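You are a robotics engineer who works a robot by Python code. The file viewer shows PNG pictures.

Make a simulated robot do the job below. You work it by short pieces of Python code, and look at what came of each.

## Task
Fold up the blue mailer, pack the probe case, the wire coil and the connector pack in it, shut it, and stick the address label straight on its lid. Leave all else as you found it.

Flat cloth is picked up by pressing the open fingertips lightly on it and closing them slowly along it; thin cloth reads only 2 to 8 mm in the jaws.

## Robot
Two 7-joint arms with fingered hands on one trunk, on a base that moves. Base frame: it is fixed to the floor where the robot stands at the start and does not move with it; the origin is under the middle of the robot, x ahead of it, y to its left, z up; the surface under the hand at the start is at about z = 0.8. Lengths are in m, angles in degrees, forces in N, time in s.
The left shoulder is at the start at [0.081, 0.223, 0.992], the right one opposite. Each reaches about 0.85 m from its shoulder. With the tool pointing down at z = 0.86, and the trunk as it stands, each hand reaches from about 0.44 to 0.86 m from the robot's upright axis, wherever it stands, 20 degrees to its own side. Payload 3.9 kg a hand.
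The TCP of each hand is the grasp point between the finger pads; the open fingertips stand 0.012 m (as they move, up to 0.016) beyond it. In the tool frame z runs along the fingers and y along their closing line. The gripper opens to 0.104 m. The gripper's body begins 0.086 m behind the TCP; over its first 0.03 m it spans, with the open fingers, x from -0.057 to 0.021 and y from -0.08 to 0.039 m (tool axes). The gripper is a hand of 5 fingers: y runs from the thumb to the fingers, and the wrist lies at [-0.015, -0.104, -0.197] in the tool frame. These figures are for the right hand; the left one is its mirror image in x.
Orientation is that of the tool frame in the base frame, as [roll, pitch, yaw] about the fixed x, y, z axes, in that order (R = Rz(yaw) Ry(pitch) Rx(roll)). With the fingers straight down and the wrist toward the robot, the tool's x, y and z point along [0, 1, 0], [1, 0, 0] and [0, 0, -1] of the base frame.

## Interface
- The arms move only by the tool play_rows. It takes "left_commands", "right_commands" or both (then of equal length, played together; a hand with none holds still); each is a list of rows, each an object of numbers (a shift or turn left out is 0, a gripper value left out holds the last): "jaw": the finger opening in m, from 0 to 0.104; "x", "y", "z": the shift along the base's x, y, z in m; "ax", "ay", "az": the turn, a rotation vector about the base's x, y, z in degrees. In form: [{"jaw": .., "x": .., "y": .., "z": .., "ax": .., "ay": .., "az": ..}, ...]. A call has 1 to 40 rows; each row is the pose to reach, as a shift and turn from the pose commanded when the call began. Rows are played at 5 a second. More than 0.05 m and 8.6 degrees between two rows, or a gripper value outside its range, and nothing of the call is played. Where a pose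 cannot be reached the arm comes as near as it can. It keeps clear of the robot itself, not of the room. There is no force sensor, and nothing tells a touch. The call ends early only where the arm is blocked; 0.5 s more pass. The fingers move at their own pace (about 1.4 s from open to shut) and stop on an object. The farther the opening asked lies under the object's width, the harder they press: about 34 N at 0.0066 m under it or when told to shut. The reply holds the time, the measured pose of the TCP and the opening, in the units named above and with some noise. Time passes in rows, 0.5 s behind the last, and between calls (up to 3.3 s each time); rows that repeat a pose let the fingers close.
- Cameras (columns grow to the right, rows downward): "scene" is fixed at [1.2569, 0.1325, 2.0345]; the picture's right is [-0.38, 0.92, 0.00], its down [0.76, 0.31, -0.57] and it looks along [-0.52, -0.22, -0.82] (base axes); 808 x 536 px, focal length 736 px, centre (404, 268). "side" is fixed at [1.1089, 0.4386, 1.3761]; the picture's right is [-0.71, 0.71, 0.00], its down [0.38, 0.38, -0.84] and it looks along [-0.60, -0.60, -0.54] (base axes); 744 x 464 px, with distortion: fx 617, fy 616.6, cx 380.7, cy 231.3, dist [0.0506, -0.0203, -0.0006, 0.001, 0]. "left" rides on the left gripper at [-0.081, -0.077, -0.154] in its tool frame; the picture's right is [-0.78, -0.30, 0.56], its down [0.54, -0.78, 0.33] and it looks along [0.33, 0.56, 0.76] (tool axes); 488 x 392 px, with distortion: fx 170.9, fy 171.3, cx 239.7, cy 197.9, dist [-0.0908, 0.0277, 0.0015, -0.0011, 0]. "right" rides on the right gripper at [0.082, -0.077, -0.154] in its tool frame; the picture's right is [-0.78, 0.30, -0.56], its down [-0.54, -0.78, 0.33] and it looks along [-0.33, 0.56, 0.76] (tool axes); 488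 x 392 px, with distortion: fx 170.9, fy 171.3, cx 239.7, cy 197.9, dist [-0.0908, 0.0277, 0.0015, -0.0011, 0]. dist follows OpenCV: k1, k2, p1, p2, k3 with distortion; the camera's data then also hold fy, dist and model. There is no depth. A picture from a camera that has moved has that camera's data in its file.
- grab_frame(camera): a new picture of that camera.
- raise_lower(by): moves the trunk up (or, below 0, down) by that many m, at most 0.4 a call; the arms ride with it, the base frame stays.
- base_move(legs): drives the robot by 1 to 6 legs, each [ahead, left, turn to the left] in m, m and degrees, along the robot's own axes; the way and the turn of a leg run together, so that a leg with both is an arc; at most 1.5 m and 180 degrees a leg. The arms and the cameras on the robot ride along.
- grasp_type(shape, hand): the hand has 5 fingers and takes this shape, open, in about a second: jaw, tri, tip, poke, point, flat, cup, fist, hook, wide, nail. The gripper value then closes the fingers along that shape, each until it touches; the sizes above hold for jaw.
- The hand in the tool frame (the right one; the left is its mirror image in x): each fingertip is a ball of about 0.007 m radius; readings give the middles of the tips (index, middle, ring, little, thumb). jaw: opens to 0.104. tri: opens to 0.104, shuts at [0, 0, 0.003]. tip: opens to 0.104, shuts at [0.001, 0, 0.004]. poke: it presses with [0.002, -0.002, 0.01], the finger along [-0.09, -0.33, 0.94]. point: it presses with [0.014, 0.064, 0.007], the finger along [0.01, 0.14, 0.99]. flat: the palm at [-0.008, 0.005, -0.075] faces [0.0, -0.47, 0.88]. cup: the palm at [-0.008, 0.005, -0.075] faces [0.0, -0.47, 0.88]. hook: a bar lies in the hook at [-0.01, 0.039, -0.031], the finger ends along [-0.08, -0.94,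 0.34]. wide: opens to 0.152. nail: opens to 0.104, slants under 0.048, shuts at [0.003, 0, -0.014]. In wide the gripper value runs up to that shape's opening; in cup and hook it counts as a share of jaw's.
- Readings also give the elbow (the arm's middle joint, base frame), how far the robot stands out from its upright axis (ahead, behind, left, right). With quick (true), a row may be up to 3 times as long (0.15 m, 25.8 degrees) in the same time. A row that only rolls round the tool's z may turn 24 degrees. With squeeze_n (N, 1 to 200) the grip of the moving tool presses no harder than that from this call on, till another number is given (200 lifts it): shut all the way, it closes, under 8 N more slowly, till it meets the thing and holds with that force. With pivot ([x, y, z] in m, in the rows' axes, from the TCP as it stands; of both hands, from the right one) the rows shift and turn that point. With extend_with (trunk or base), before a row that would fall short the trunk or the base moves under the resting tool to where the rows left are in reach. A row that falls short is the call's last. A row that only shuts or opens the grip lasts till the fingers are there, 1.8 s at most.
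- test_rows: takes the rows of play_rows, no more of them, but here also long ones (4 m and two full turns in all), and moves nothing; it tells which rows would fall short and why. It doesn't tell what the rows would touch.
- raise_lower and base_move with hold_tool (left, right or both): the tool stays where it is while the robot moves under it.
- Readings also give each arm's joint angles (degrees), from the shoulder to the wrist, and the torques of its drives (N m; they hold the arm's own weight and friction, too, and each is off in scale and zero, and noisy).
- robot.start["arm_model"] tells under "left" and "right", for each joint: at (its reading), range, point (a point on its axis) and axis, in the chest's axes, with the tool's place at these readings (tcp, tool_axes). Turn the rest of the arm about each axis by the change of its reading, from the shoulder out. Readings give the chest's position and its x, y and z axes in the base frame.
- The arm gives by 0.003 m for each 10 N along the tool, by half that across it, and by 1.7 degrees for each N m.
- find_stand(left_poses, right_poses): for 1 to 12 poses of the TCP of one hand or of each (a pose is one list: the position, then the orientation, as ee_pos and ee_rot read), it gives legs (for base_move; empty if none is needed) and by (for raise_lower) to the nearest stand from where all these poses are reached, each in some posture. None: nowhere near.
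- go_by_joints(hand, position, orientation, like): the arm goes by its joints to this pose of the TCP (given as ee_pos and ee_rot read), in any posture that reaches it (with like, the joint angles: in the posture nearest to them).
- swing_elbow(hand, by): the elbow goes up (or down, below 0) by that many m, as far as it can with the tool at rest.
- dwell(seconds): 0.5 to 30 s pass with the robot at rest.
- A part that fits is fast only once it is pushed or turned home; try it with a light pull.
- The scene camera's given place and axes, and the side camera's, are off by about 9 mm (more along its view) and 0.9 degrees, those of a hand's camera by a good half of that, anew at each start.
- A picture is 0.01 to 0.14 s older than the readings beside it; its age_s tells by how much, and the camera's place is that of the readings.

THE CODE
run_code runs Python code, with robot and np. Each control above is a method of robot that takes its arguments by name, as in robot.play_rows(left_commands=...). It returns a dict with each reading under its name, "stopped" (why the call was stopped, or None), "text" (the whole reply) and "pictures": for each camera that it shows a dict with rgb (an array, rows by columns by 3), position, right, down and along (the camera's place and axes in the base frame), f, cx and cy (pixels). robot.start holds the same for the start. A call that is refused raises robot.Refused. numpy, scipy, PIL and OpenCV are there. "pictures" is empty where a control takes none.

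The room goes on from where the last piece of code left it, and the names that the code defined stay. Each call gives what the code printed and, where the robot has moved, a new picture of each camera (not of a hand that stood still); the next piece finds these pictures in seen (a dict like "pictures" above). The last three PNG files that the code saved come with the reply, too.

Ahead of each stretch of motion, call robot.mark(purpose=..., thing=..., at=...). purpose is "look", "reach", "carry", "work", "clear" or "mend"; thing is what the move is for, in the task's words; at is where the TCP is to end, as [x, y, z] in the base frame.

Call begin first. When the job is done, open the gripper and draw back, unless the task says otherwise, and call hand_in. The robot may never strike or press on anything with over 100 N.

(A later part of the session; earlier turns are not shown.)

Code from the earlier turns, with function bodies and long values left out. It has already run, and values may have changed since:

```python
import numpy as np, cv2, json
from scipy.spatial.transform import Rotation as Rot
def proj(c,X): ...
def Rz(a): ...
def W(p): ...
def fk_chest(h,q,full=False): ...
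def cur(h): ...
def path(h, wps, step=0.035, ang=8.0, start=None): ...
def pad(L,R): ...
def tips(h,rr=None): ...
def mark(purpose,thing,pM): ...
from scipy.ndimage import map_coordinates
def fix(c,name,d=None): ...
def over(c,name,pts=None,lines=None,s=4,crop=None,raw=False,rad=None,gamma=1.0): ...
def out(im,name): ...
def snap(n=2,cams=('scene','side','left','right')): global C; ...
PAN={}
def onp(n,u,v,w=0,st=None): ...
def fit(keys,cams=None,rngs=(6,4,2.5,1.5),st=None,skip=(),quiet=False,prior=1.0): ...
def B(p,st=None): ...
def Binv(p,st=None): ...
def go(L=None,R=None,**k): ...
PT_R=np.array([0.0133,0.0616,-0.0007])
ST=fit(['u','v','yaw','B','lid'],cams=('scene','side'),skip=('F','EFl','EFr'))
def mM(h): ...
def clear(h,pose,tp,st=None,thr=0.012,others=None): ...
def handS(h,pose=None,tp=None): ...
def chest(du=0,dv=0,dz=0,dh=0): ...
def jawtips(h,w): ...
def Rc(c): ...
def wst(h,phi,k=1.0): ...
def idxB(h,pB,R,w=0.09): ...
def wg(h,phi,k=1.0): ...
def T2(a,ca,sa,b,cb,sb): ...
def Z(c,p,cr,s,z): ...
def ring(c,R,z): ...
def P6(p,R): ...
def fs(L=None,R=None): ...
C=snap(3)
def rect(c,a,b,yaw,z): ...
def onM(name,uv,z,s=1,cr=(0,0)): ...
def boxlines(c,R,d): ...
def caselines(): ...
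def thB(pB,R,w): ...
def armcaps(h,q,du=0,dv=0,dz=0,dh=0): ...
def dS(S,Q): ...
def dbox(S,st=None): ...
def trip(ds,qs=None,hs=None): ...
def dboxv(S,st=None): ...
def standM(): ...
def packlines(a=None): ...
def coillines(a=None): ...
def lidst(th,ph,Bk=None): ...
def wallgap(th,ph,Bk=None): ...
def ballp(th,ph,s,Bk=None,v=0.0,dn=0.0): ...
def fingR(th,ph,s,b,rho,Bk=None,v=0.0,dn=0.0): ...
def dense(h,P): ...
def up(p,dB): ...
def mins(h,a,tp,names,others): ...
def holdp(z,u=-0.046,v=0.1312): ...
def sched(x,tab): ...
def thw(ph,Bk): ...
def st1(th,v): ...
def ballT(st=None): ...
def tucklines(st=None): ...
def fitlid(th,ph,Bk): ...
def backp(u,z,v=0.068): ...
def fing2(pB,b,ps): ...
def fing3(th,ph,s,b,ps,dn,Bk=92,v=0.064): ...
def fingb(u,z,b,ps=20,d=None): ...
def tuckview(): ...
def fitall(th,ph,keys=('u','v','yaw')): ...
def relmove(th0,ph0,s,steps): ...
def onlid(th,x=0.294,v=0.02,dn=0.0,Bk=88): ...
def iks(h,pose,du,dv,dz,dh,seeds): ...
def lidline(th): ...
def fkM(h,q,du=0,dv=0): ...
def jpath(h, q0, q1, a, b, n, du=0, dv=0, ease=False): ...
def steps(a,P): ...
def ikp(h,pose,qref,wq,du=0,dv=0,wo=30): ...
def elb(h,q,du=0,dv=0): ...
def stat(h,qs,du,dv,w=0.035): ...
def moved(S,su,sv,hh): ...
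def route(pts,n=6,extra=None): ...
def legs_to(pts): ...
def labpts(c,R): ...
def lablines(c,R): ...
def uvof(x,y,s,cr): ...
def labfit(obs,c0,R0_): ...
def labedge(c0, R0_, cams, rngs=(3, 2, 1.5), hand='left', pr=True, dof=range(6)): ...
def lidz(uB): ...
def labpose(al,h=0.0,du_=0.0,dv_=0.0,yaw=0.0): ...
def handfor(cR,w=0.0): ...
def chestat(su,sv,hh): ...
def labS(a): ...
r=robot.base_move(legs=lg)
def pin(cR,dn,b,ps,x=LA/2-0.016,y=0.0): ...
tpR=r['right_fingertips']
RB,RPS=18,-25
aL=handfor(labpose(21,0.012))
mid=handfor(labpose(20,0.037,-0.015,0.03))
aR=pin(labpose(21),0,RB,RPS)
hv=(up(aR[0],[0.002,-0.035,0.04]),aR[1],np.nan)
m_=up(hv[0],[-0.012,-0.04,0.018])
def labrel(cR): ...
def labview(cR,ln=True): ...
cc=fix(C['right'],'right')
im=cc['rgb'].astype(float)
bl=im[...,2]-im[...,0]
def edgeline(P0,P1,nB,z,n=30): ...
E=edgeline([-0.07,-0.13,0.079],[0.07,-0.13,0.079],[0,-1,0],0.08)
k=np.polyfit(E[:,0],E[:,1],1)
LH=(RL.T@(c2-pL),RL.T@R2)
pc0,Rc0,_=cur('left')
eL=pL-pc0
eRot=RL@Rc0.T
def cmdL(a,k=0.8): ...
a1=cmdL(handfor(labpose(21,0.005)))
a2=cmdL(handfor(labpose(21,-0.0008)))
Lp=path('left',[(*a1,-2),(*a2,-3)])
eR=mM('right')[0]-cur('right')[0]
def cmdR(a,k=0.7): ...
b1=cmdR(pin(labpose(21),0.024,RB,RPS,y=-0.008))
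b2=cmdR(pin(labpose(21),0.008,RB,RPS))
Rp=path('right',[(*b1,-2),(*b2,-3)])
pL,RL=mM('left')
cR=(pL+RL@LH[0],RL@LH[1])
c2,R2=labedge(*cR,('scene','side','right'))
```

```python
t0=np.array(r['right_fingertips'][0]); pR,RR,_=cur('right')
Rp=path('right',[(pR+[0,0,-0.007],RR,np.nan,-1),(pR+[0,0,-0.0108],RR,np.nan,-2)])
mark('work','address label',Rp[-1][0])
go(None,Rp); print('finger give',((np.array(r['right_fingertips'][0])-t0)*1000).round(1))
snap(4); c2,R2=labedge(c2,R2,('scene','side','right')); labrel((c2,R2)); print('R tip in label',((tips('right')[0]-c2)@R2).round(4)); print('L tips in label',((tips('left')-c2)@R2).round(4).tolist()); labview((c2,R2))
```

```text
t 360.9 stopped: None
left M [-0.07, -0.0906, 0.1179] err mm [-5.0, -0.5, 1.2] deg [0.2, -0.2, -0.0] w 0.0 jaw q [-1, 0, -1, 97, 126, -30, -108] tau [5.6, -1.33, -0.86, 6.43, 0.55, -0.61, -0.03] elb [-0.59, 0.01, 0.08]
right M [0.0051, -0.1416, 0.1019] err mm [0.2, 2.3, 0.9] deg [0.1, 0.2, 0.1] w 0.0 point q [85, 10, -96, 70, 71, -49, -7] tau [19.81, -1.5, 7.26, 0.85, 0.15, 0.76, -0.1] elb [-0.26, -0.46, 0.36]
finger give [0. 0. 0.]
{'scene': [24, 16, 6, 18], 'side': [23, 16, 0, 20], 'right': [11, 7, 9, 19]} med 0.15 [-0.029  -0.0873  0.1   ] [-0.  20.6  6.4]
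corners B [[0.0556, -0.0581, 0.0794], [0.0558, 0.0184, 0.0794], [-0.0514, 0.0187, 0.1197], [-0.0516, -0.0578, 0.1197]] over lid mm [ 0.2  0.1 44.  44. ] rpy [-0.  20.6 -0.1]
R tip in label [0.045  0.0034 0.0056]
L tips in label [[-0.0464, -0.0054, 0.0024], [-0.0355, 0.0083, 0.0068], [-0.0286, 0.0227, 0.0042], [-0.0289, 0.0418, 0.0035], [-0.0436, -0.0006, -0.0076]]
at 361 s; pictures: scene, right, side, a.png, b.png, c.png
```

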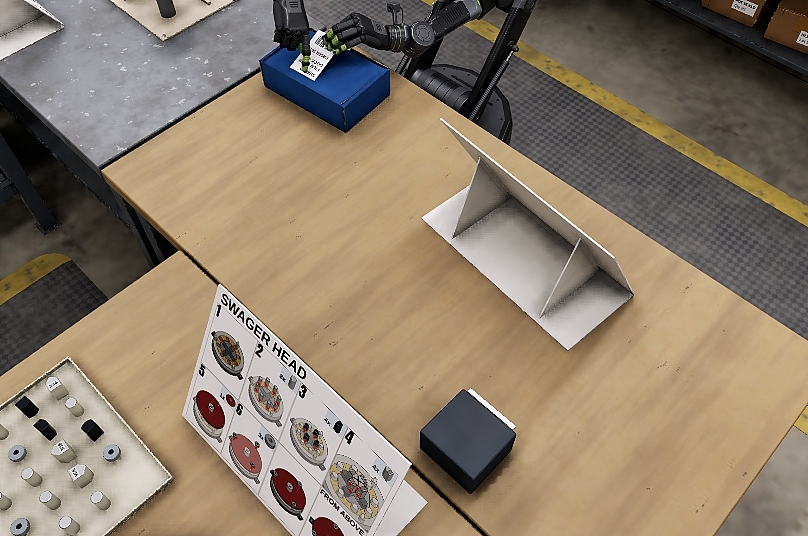

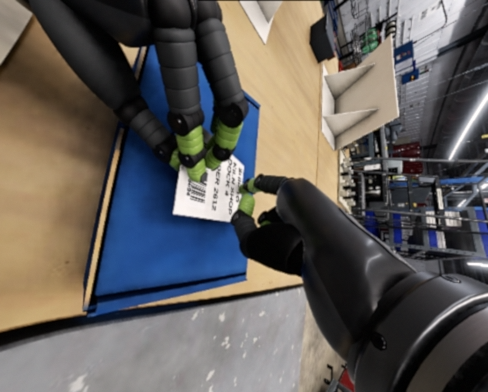

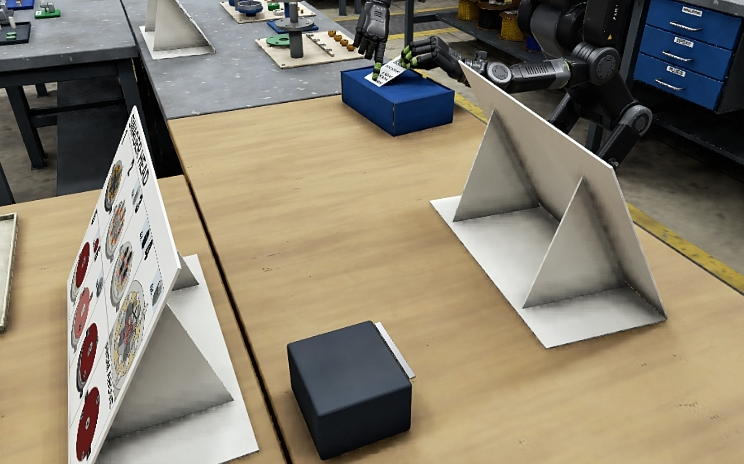

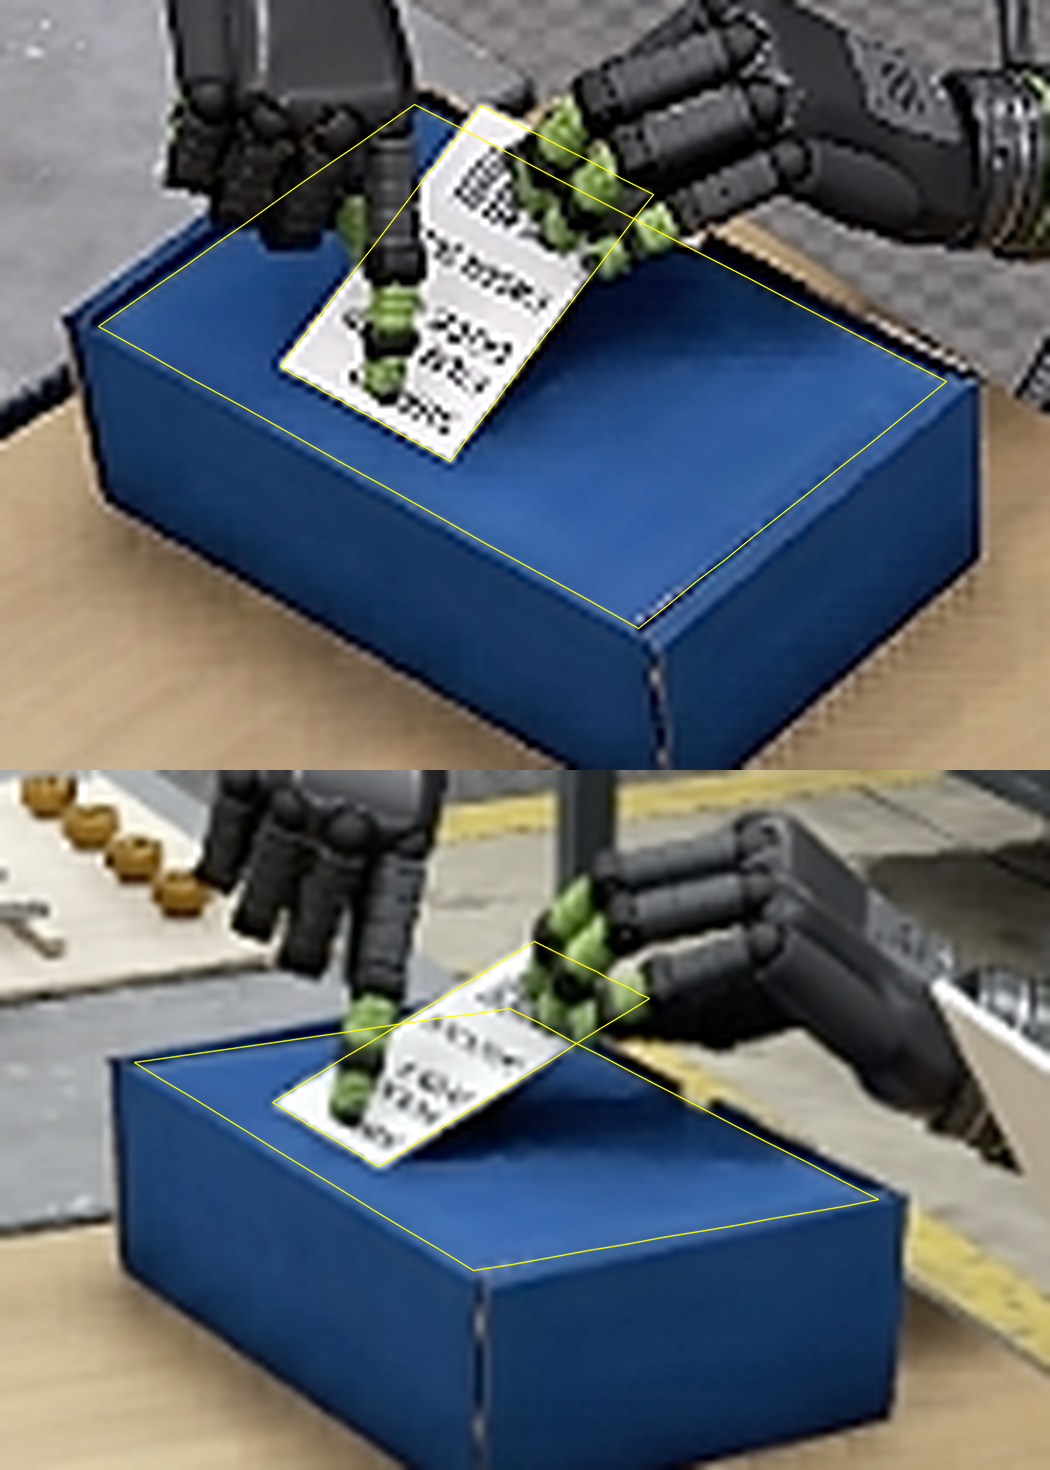

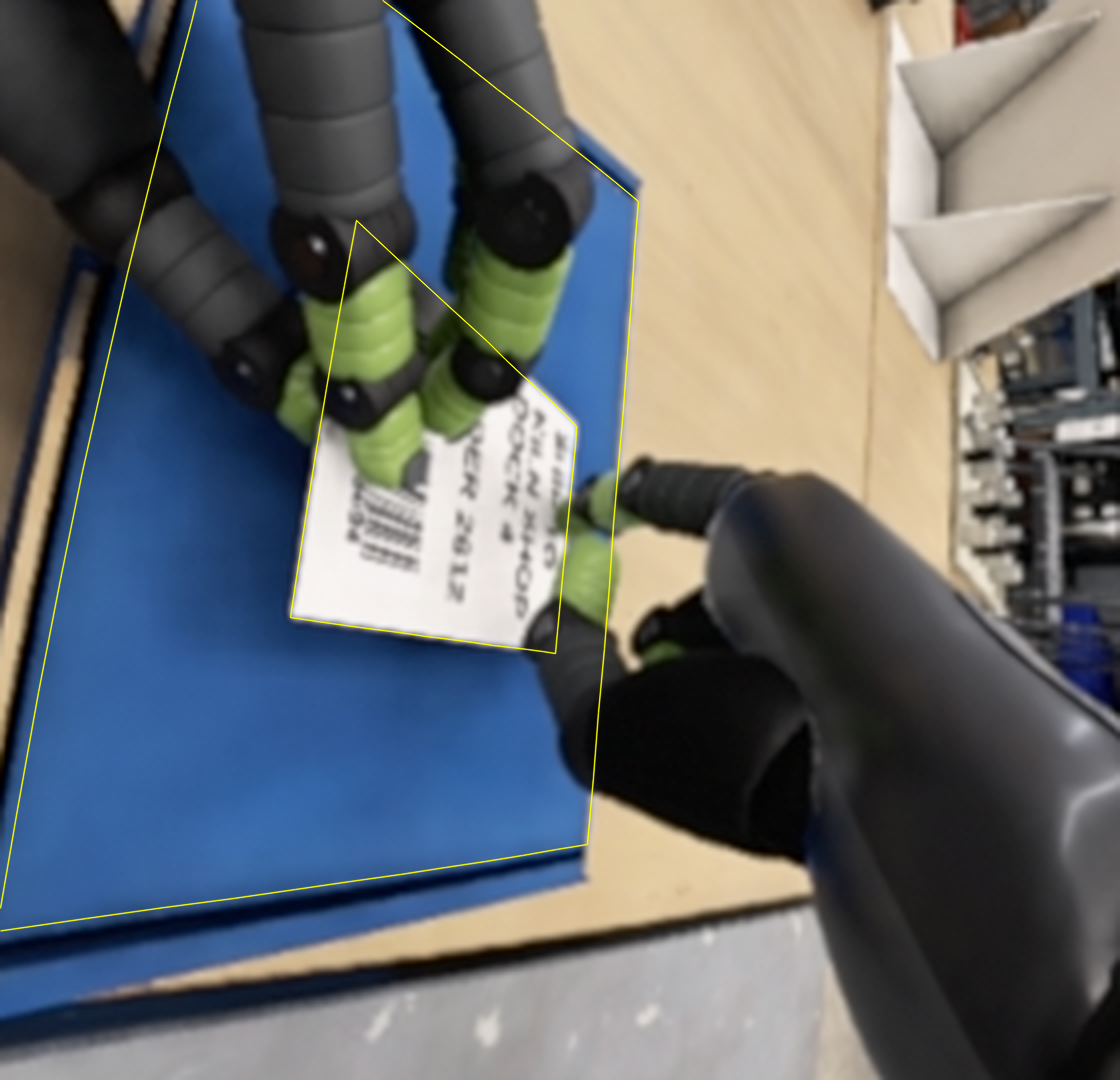

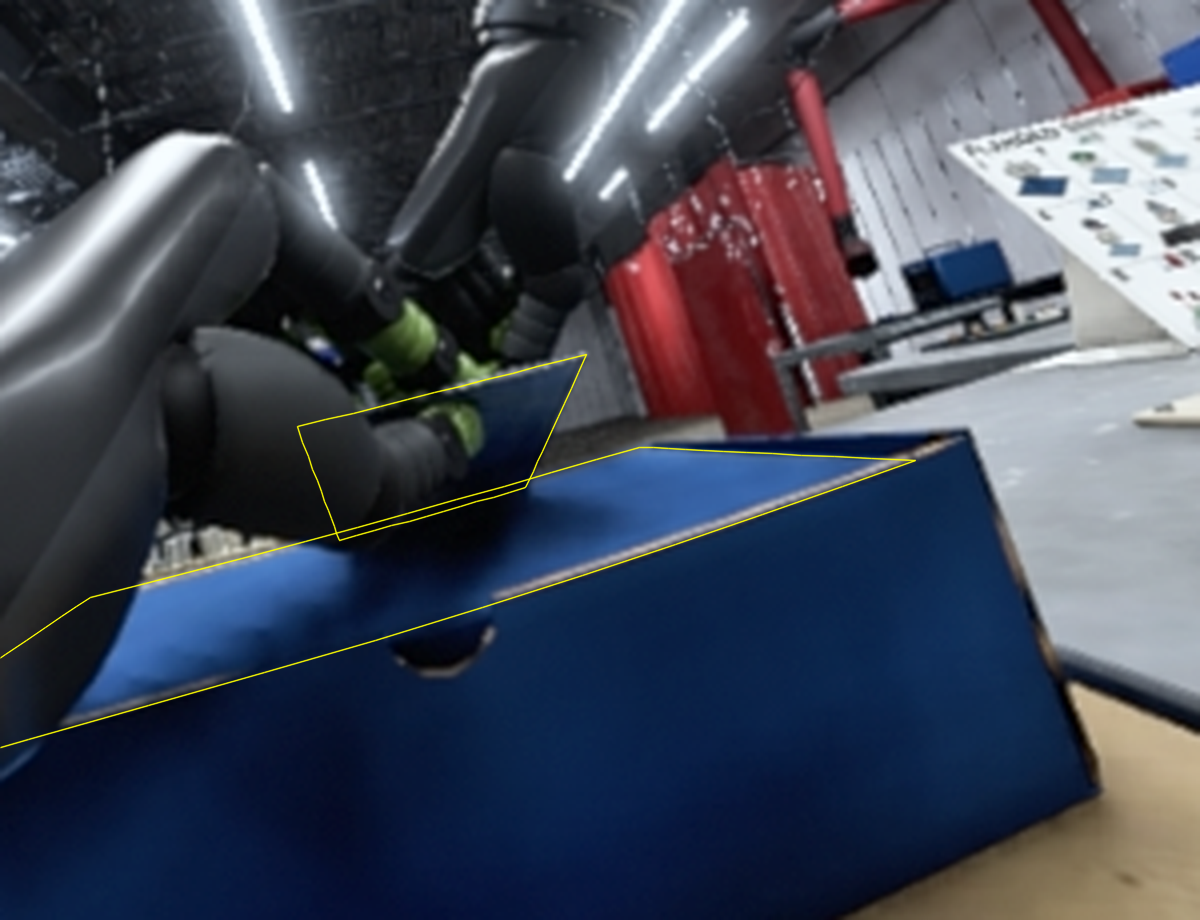

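```python
print(t0,PT_R)
pR,RR,_=cur('right'); pL,RL,_=cur('left')
dzs=[-0.002,-0.003,-0.003,-0.0033,-0.0037,-0.0041,-0.0046,-0.0052,-0.006,-0.007,-0.0075]
Rp=[(pR+[0,0,z],RR,np.nan) for z in dzs]
Lp=[(pL,RL,0.0),(pL,RL,0.0),(pL,RL,0.010),(pL,RL,0.010)]+[(up(pL,d),RL,w) for d,w in [([-0.005,0,0.0005],0.010),([-0.012,0,0.001],0.010),([-0.020,0,0.001],0.010),([-0.029,0,0.001],0.010),([-0.040,0.001,0.002],0.012),([-0.055,0.006,0.008],0.016),([-0.072,0.014,0.018],0.02)]]
for a in Lp[2:]: print(clear('left',(a[0]+[-0.005,0,0.001],a[1]),jawtips('left',a[2]),thr=0.015),end=' ')
mark('work','address label',Rp[-1][0])
go(Lp,Rp); print('finger give',((np.array(r['right_fingertips'][0])-t0)*1000).round(1))
snap(4); c3,R3=labedge(*labpose(-2),('scene','side','right'),rngs=(5,3,2,1.5)); labrel((c3,R3)); print('R tip in label',((tips('right')[0]-c3)@R3).round(4)); labview((c3,R3))
```

```text
[ 0.0141  0.0629 -0.0002] [ 0.0133  0.0616 -0.0007]
['F:t1 9', 'lid:t1 13', 'T:t1 14'] ['F:t1 9', 'lid:t1 13', 'T:t1 14'] ['F:t1 10', 'lid:t2 14'] ['F:t2 12'] ['F:t2 14'] [] [] [] [] t 365.2 stopped: None
left M [-0.1424, -0.0851, 0.1354] err mm [-4.3, -0.7, 0.7] deg [0.3, -0.1, 0.1] w 0.0198 jaw q [-14, 1, -1, 111, 126, -28, -106] tau [3.24, -0.89, -0.37, 6.48, 0.5, -0.58, 0.0] elb [-0.66, 0.02, 0.08]
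right M [0.007, -0.1448, 0.0965] err mm [2.1, -0.9, 3.0] deg [0.8, 0.4, -0.3] w 0.0 point q [84, 10, -96, 69, 71, -48, -8] tau [17.3, -1.93, 4.89, 1.39, 0.19, 0.33, -0.15] elb [-0.26, -0.45, 0.36]
finger give [0. 0. 0.]
{'scene': [19, 24, 24, 20], 'side': [16, 24, 23, 21], 'right': [16, 24, 24, 22]} med 0.19 [-0.0347 -0.088   0.078 ] [ 0.3 -1.4  6.6]
corners B [[0.0536, -0.0578, 0.0788], [0.0535, 0.0187, 0.0791], [-0.061, 0.0184, 0.0763], [-0.0608, -0.0581, 0.076]] over lid mm [-0.4 -0.1  0.9  0.6] rpy [ 0.3 -1.4  0.1]
R tip in label [ 0.052  -0.0002  0.0056]
at 365 s; pictures: scene, right, left, side, a.png, b.png, c.png
```

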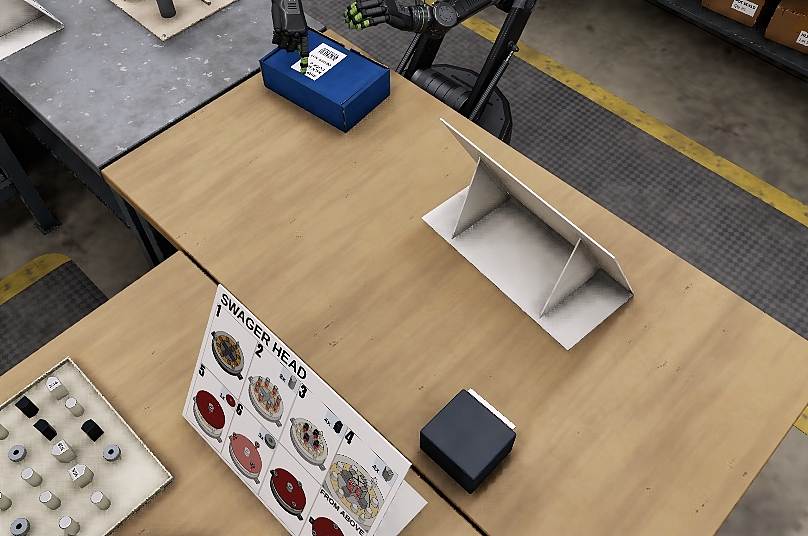

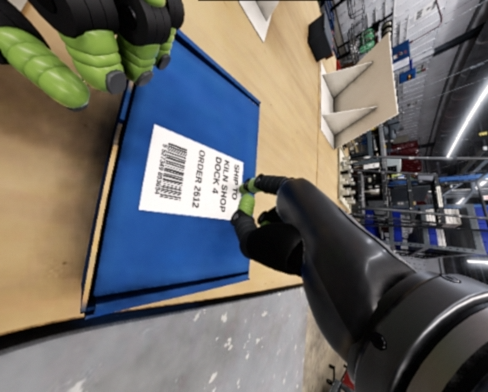

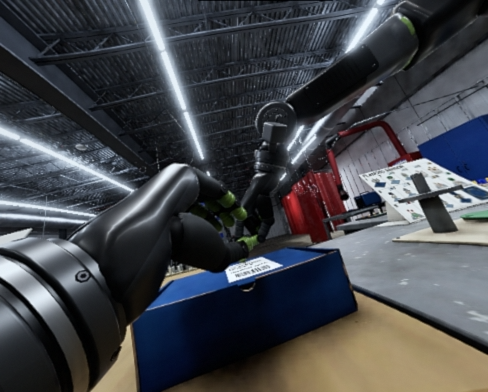

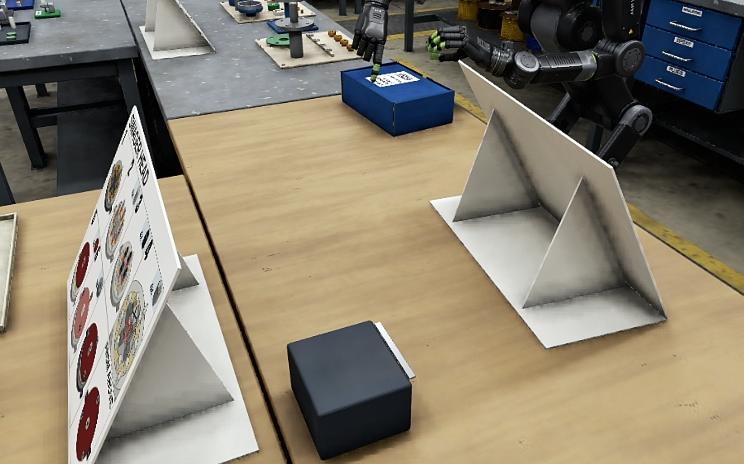

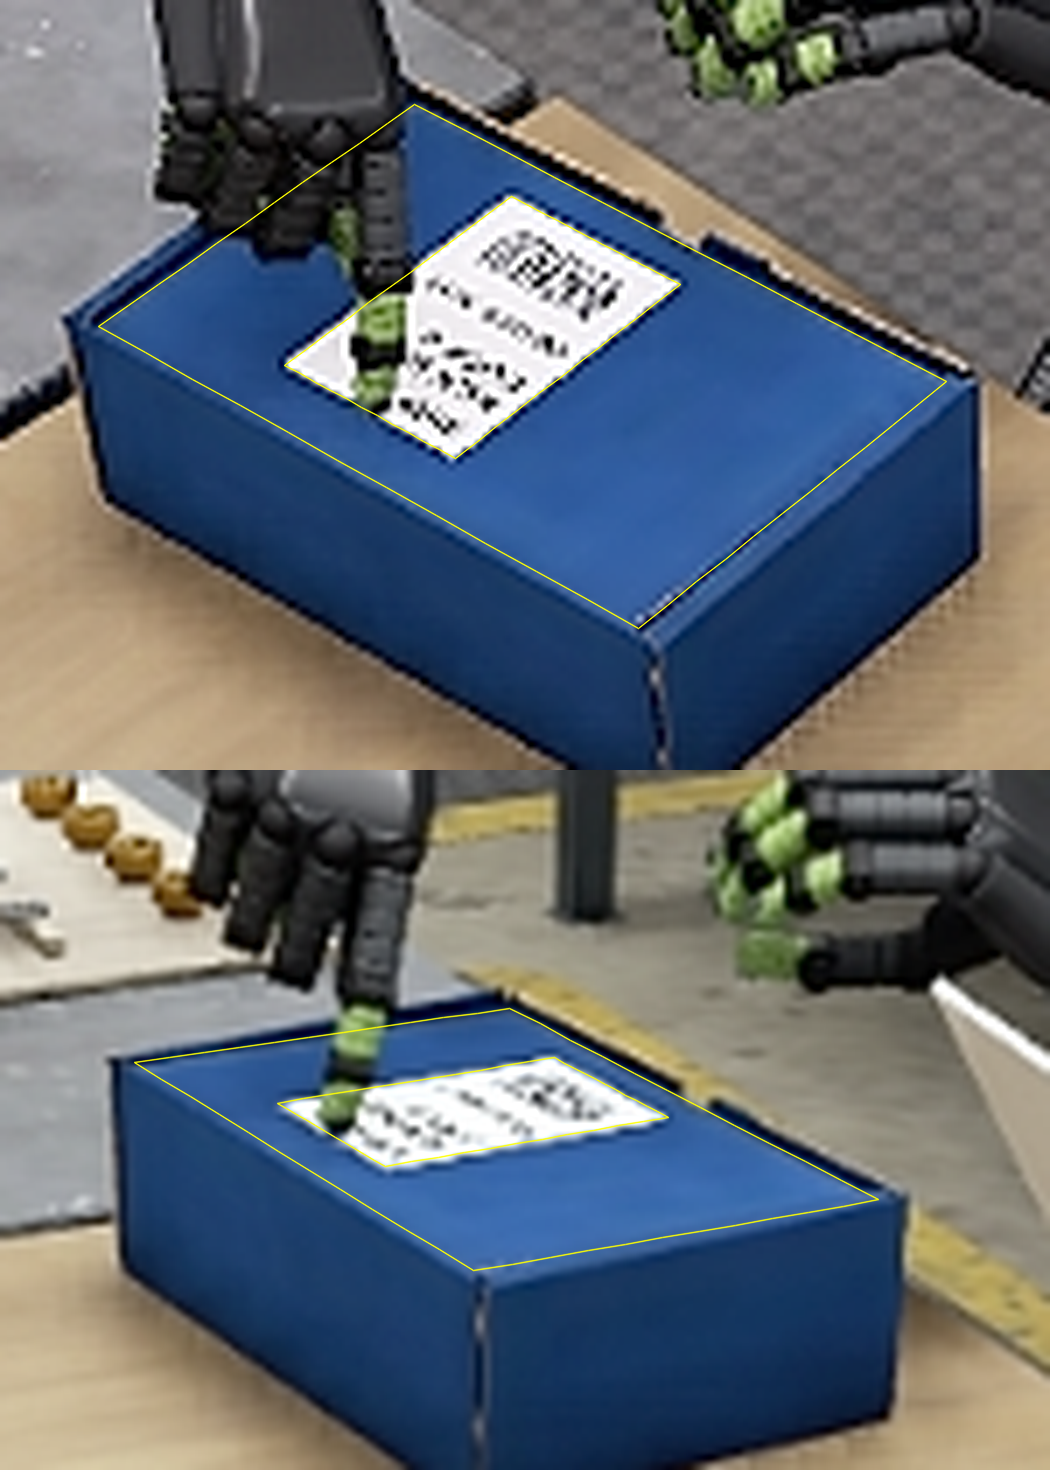

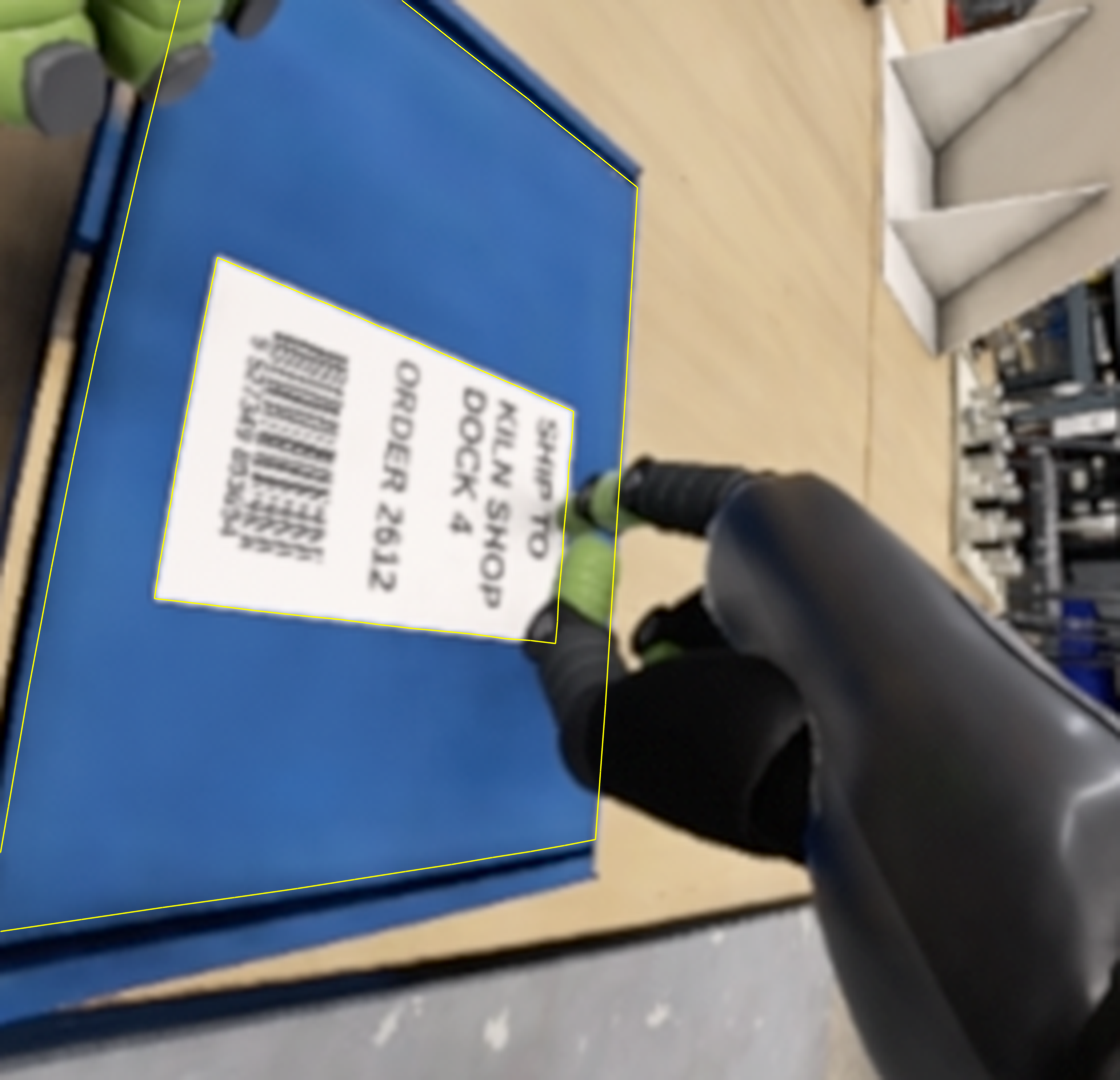

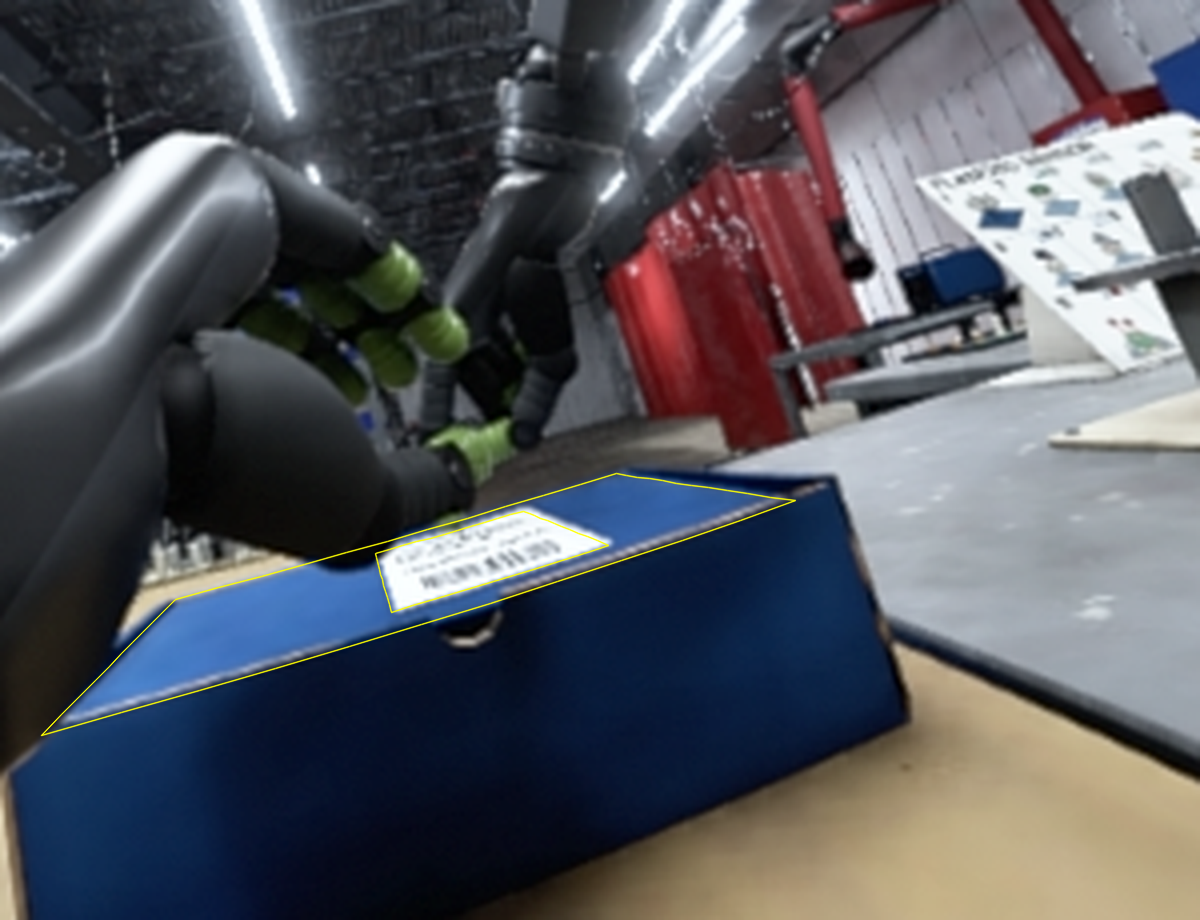

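```python
for th in (0,-1.5,-3,-5):
    s=lidst(th,88); print(th,{n:round(min(Binv(onp(n,*p,st=s))[2] for p in PAN[n][3]),4) for n in('T','Wl','Wr')})
def force(h,tau0,tau1):
    c,Cc=chest(); p,R,pts,axs=fk_chest(h,r[h+'_joint angles'],True); tp=Cc.T@(tips(h)[0]-c)
    J=np.array([np.cross(axs[i],tp-pts[i]) for i in range(7)]); w=np.array([1,1,1,1,3,3,3.])
    return Cc@np.linalg.lstsq(J*w[:,None],-(np.array(tau1)-tau0)*w,rcond=None)[0]
tau_free=np.array([19.5,-1.75,7.45,1.15,0.24,0.8,-0.12])
print('force on finger',force('right',tau_free,r['right_joint torques']).round(1), 'tip B',Binv(tips('right')[0]).round(4))
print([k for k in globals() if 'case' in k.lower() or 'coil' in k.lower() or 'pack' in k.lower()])
```

```text
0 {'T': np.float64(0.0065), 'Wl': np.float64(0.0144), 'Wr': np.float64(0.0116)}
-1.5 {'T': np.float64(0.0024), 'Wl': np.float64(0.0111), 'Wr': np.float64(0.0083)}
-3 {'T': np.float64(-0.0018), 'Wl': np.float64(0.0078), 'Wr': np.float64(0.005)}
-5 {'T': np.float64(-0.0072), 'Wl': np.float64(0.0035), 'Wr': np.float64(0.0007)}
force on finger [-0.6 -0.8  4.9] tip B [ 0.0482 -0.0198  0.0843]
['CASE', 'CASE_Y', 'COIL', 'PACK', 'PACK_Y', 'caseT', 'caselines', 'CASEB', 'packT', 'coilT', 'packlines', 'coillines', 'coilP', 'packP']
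at 365 s; pictures: none, as the robot has not moved
```

```python
pR,RR,_=cur('right')
Rp=[(up(pR,d),RR,np.nan) for d in ([-0.003,0,0.0002],[-0.008,0,0.0002],[-0.014,0,0.0001],[-0.02,0,0.0])]
mark('work','address label',Rp[-1][0])
go(None,Rp); print('force on finger',force('right',tau_free,r['right_joint torques']).round(1),'tip B',Binv(tips('right')[0]).round(4),r['right_fingertips'][0])
snap(4); st=fit(['u','v','yaw'],cams=('scene','side'),skip=('T',)); c4,R4=labedge(c3,R3,('scene','side','right'),rngs=(6,3,2,1.5)); labrel((c4,R4)); labview((c4,R4))
```

```text
t 366.6 stopped: None
left M [-0.1422, -0.0848, 0.1354] err mm [-4.1, -0.4, 0.7] deg [0.3, -0.1, 0.1] w 0.0198 jaw q [-14, 1, -1, 111, 126, -28, -106] tau [3.22, -0.9, -0.41, 6.4, 0.51, -0.58, 0.02] elb [-0.67, 0.02, 0.08]
right M [-0.011, -0.1468, 0.0939] err mm [4.1, -0.6, 0.4] deg [0.7, 0.1, -0.1] w 0.0958 point q [84, 12, -96, 75, 67, -49, -3] tau [15.74, -1.5, 4.73, 1.89, 0.62, -0.16, -0.22] elb [-0.26, -0.47, 0.36]
force on finger [2.  0.8 5.3] tip B [ 0.0305 -0.0202  0.0826] [0.0132, 0.0626, -0.0008]
{'u': -0.0333, 'v': -0.0677, 'yaw': 6.46} [('scene', 229, 0.44), ('side', 224, 0.27)]
{'scene': [24, 24, 24, 20], 'side': [23, 24, 23, 20], 'right': [4, 24, 24, 18]} med 0.18 [-0.0351 -0.0876  0.0778] [ 0.2 -1.3  6.6]
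corners B [[0.0534, -0.0574, 0.0785], [0.0532, 0.0191, 0.0788], [-0.0613, 0.0188, 0.0761], [-0.0611, -0.0577, 0.0758]] over lid mm [-0.7 -0.4  0.7  0.4] rpy [ 0.2 -1.3  0.1]
at 367 s; pictures: scene, right, side, a.png, b.png, c.png
```

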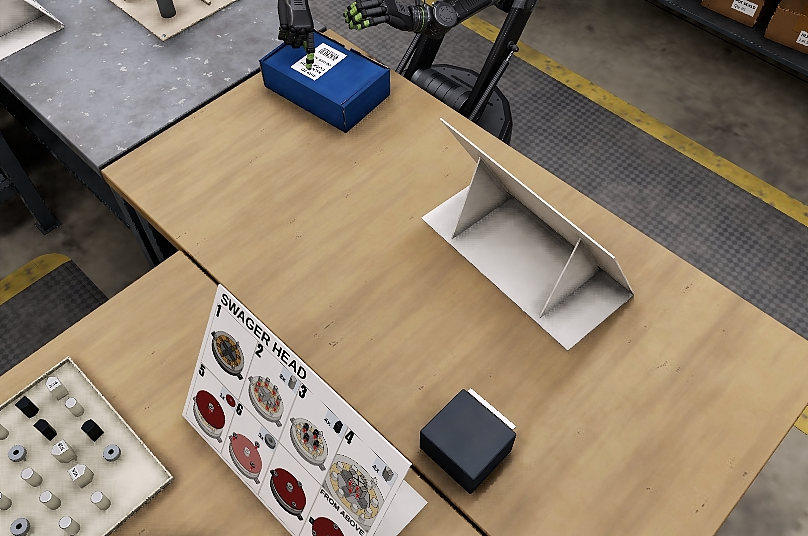

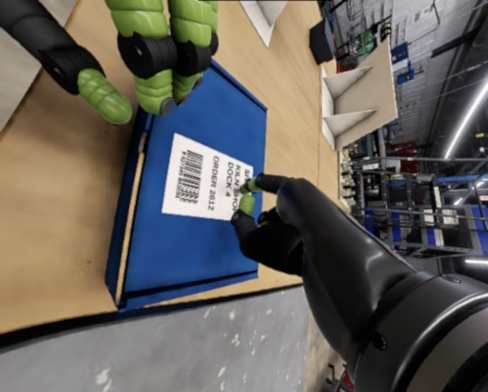

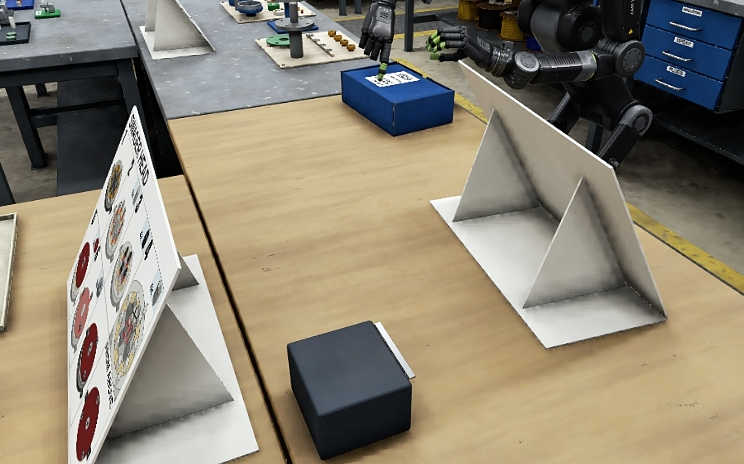

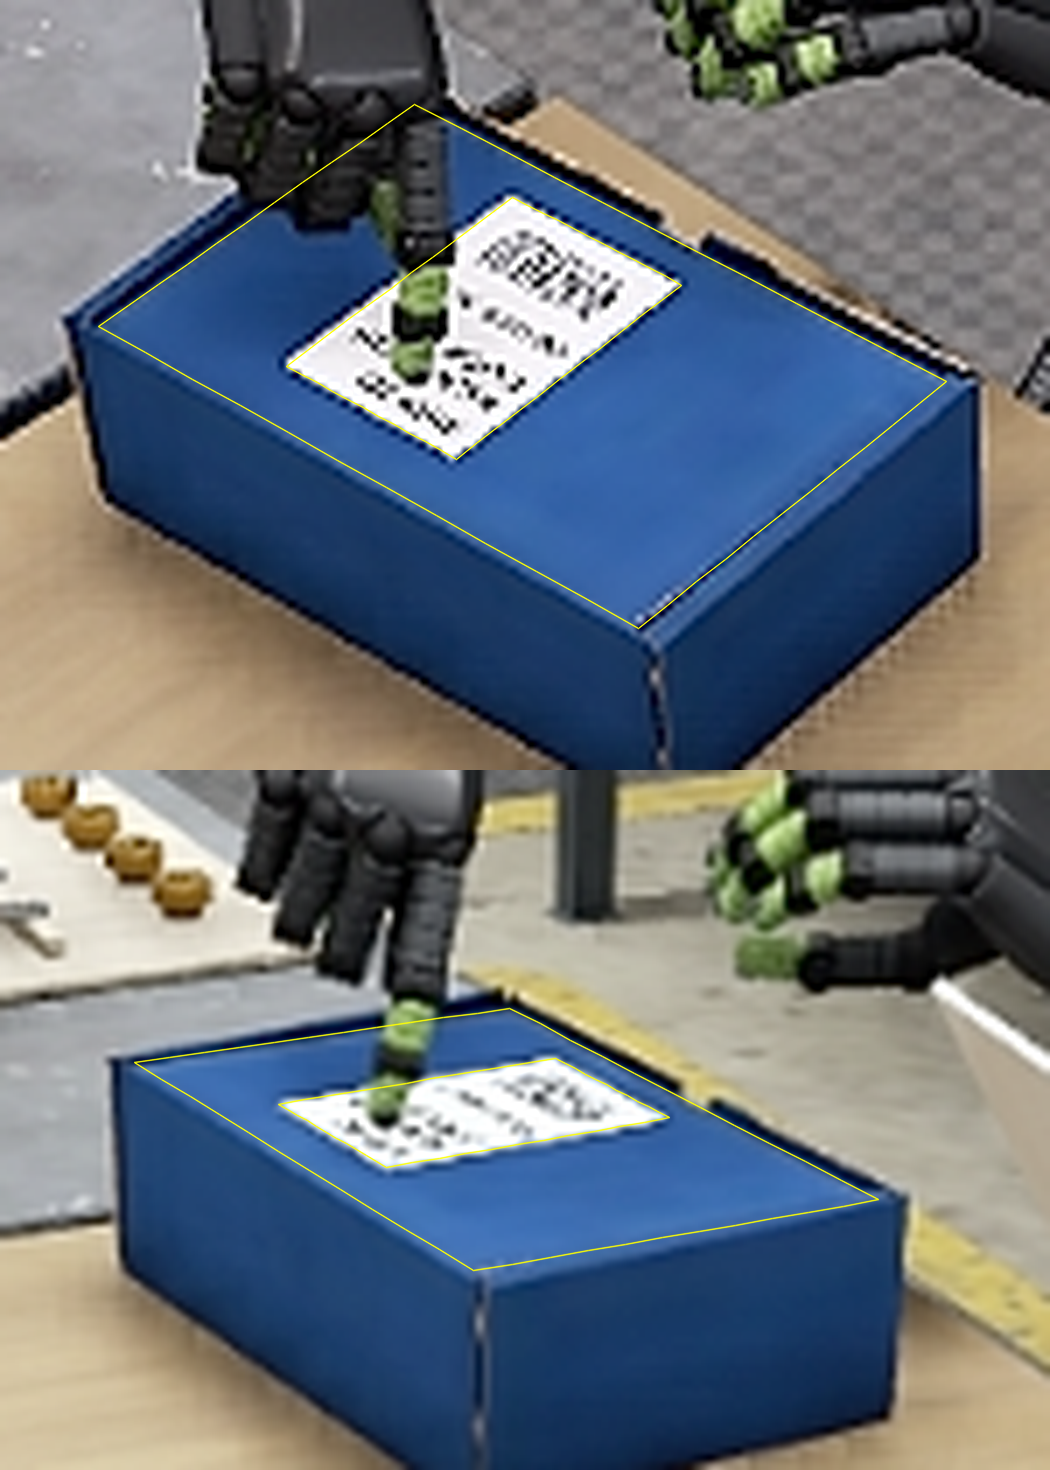

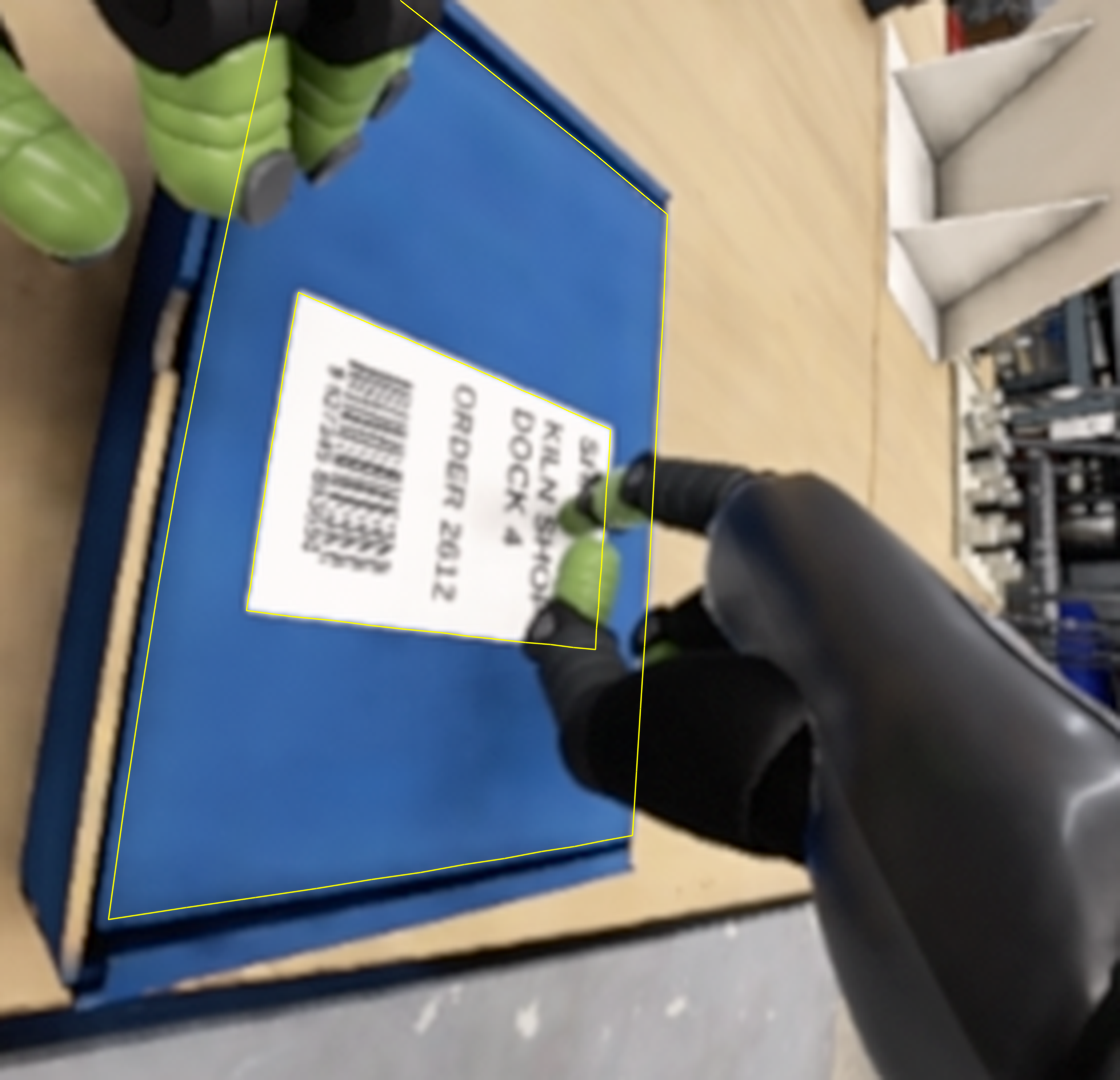

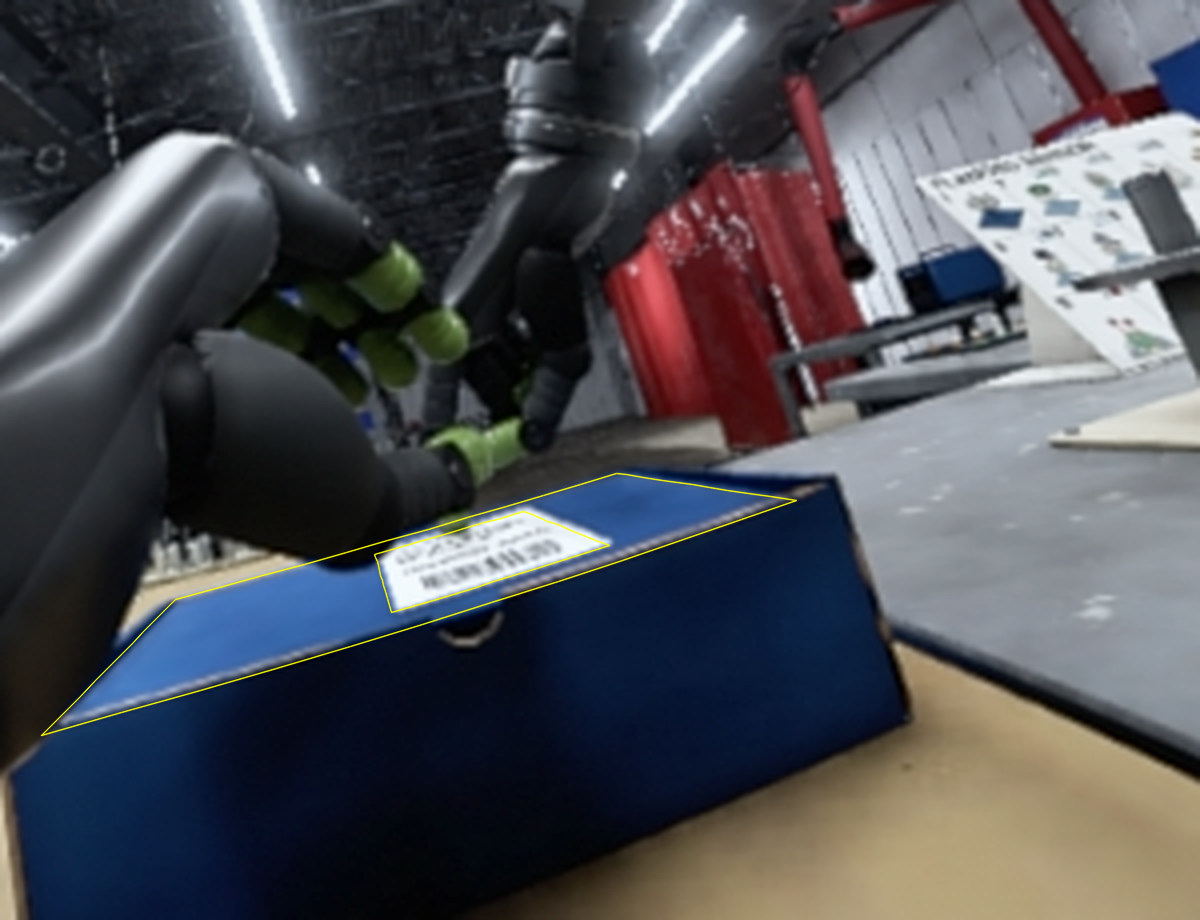

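```python
pR,RR,_=cur('right'); pL,RL,wL=cur('left')
tip0=np.array([0.0305,-0.0202])
wp=[(0.026,-0.006,0),(0.020,0.005,0),(0.014,-0.008,0),(0.010,-0.028,0),(0.005,-0.044,0),(0.0,-0.034,0.0005),(-0.004,-0.02,0.0015),(-0.004,-0.02,0.002),(-0.012,-0.006,0.0005),(-0.02,0.005,0),(-0.027,-0.008,0),(-0.033,-0.028,-0.0003),(-0.040,-0.044,-0.0003),(-0.046,-0.032,-0.0003),(-0.048,-0.012,-0.0003),(-0.049,0.004,-0.0003)]
Rp=[(up(pR,[u_-tip0[0],v_-tip0[1],-0.023*(tip0[0]-u_)-e]),RR,np.nan) for u_,v_,e in wp]
endL=np.array([-0.175,0.14,0.19])
Lp=path('left',[(up(pL,[-0.03,0.05,0.012]),RL,0.04,-2),(endL,RL,0.104,-6)])
Lp_,Rp_=pad(Lp,Rp)
print([round(dS(handS('right',a,tpR),handS('left',b,jawtips('left',b[2]))),3) for a,b in zip(Rp_,Lp_)]); print([clear('left',b,jawtips('left',b[2]),thr=0.03) for b in Lp]); print(clear('right',Rp[-1],tpR,thr=0.02),clear('right',Rp[12],tpR,thr=0.02))
mark('work','address label',Rp[-1][0])
go(Lp,Rp); print('force on finger',force('right',tau_free,r['right_joint torques']).round(1),'tip B',Binv(tips('right')[0]).round(4))
snap(4); st=fit(['u','v','yaw'],cams=('scene','side'),skip=('T',)); c4,R4=labedge(c4,R4,('scene','side','right'),rngs=(6,3,2,1.5)); labrel((c4,R4)); labview((c4,R4))
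```

```text
[np.float64(0.075), np.float64(0.081), np.float64(0.117), np.float64(0.155), np.float64(0.193), np.float64(0.21), np.float64(0.225), np.float64(0.25), np.float64(0.234), np.float64(0.221), np.float64(0.229), np.float64(0.246), np.float64(0.259), np.float64(0.245), np.float64(0.226), np.float64(0.21)]
[[], [], [], [], [], [], [], []]
['F:i2 19', 'lid:iT -5', 'T:iT 18'] ['lid:iT -5']
t 370.3 stopped: None
left M [-0.1783, 0.1384, 0.189] err mm [-3.3, -1.6, -1.0] deg [0.5, 0.0, -0.0] w 0.0956 jaw q [-18, 24, 25, 109, 142, -41, -88] tau [1.88, 5.97, 2.92, 5.5, 0.82, -0.3, -0.05] elb [-0.68, 0.15, 0.12]
right M [-0.0946, -0.1303, 0.0949] err mm [2.2, 0.8, 2.9] deg [0.5, -0.1, 0.1] w 0.0958 point q [85, 14, -99, 94, 55, -55, 17] tau [15.32, -1.82, 5.92, 1.52, 0.2, 0.54, -0.19] elb [-0.26, -0.48, 0.37]
force on finger [-1.6 -2.9  7.6] tip B [-0.0514  0.0023  0.0826]
{'u': -0.0333, 'v': -0.068, 'yaw': 6.47} [('scene', 236, 0.38), ('side', 228, 0.27)]
{'scene': [24, 24, 18, 24], 'side': [23, 24, 22, 24], 'right': [0, 12, 17, 3]} med 0.12 [-0.0349 -0.0888  0.0773] [-0.5 -1.5  6.2]
corners B [[0.0531, -0.0591, 0.0786], [0.0535, 0.0174, 0.0779], [-0.061, 0.018, 0.075], [-0.0614, -0.0585, 0.0757]] over lid mm [-0.6 -1.2 -0.4  0.3] rpy [-0.5 -1.5 -0.3]
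at 372 s; pictures: scene, right, left, side, a.png, b.png, c.png
```

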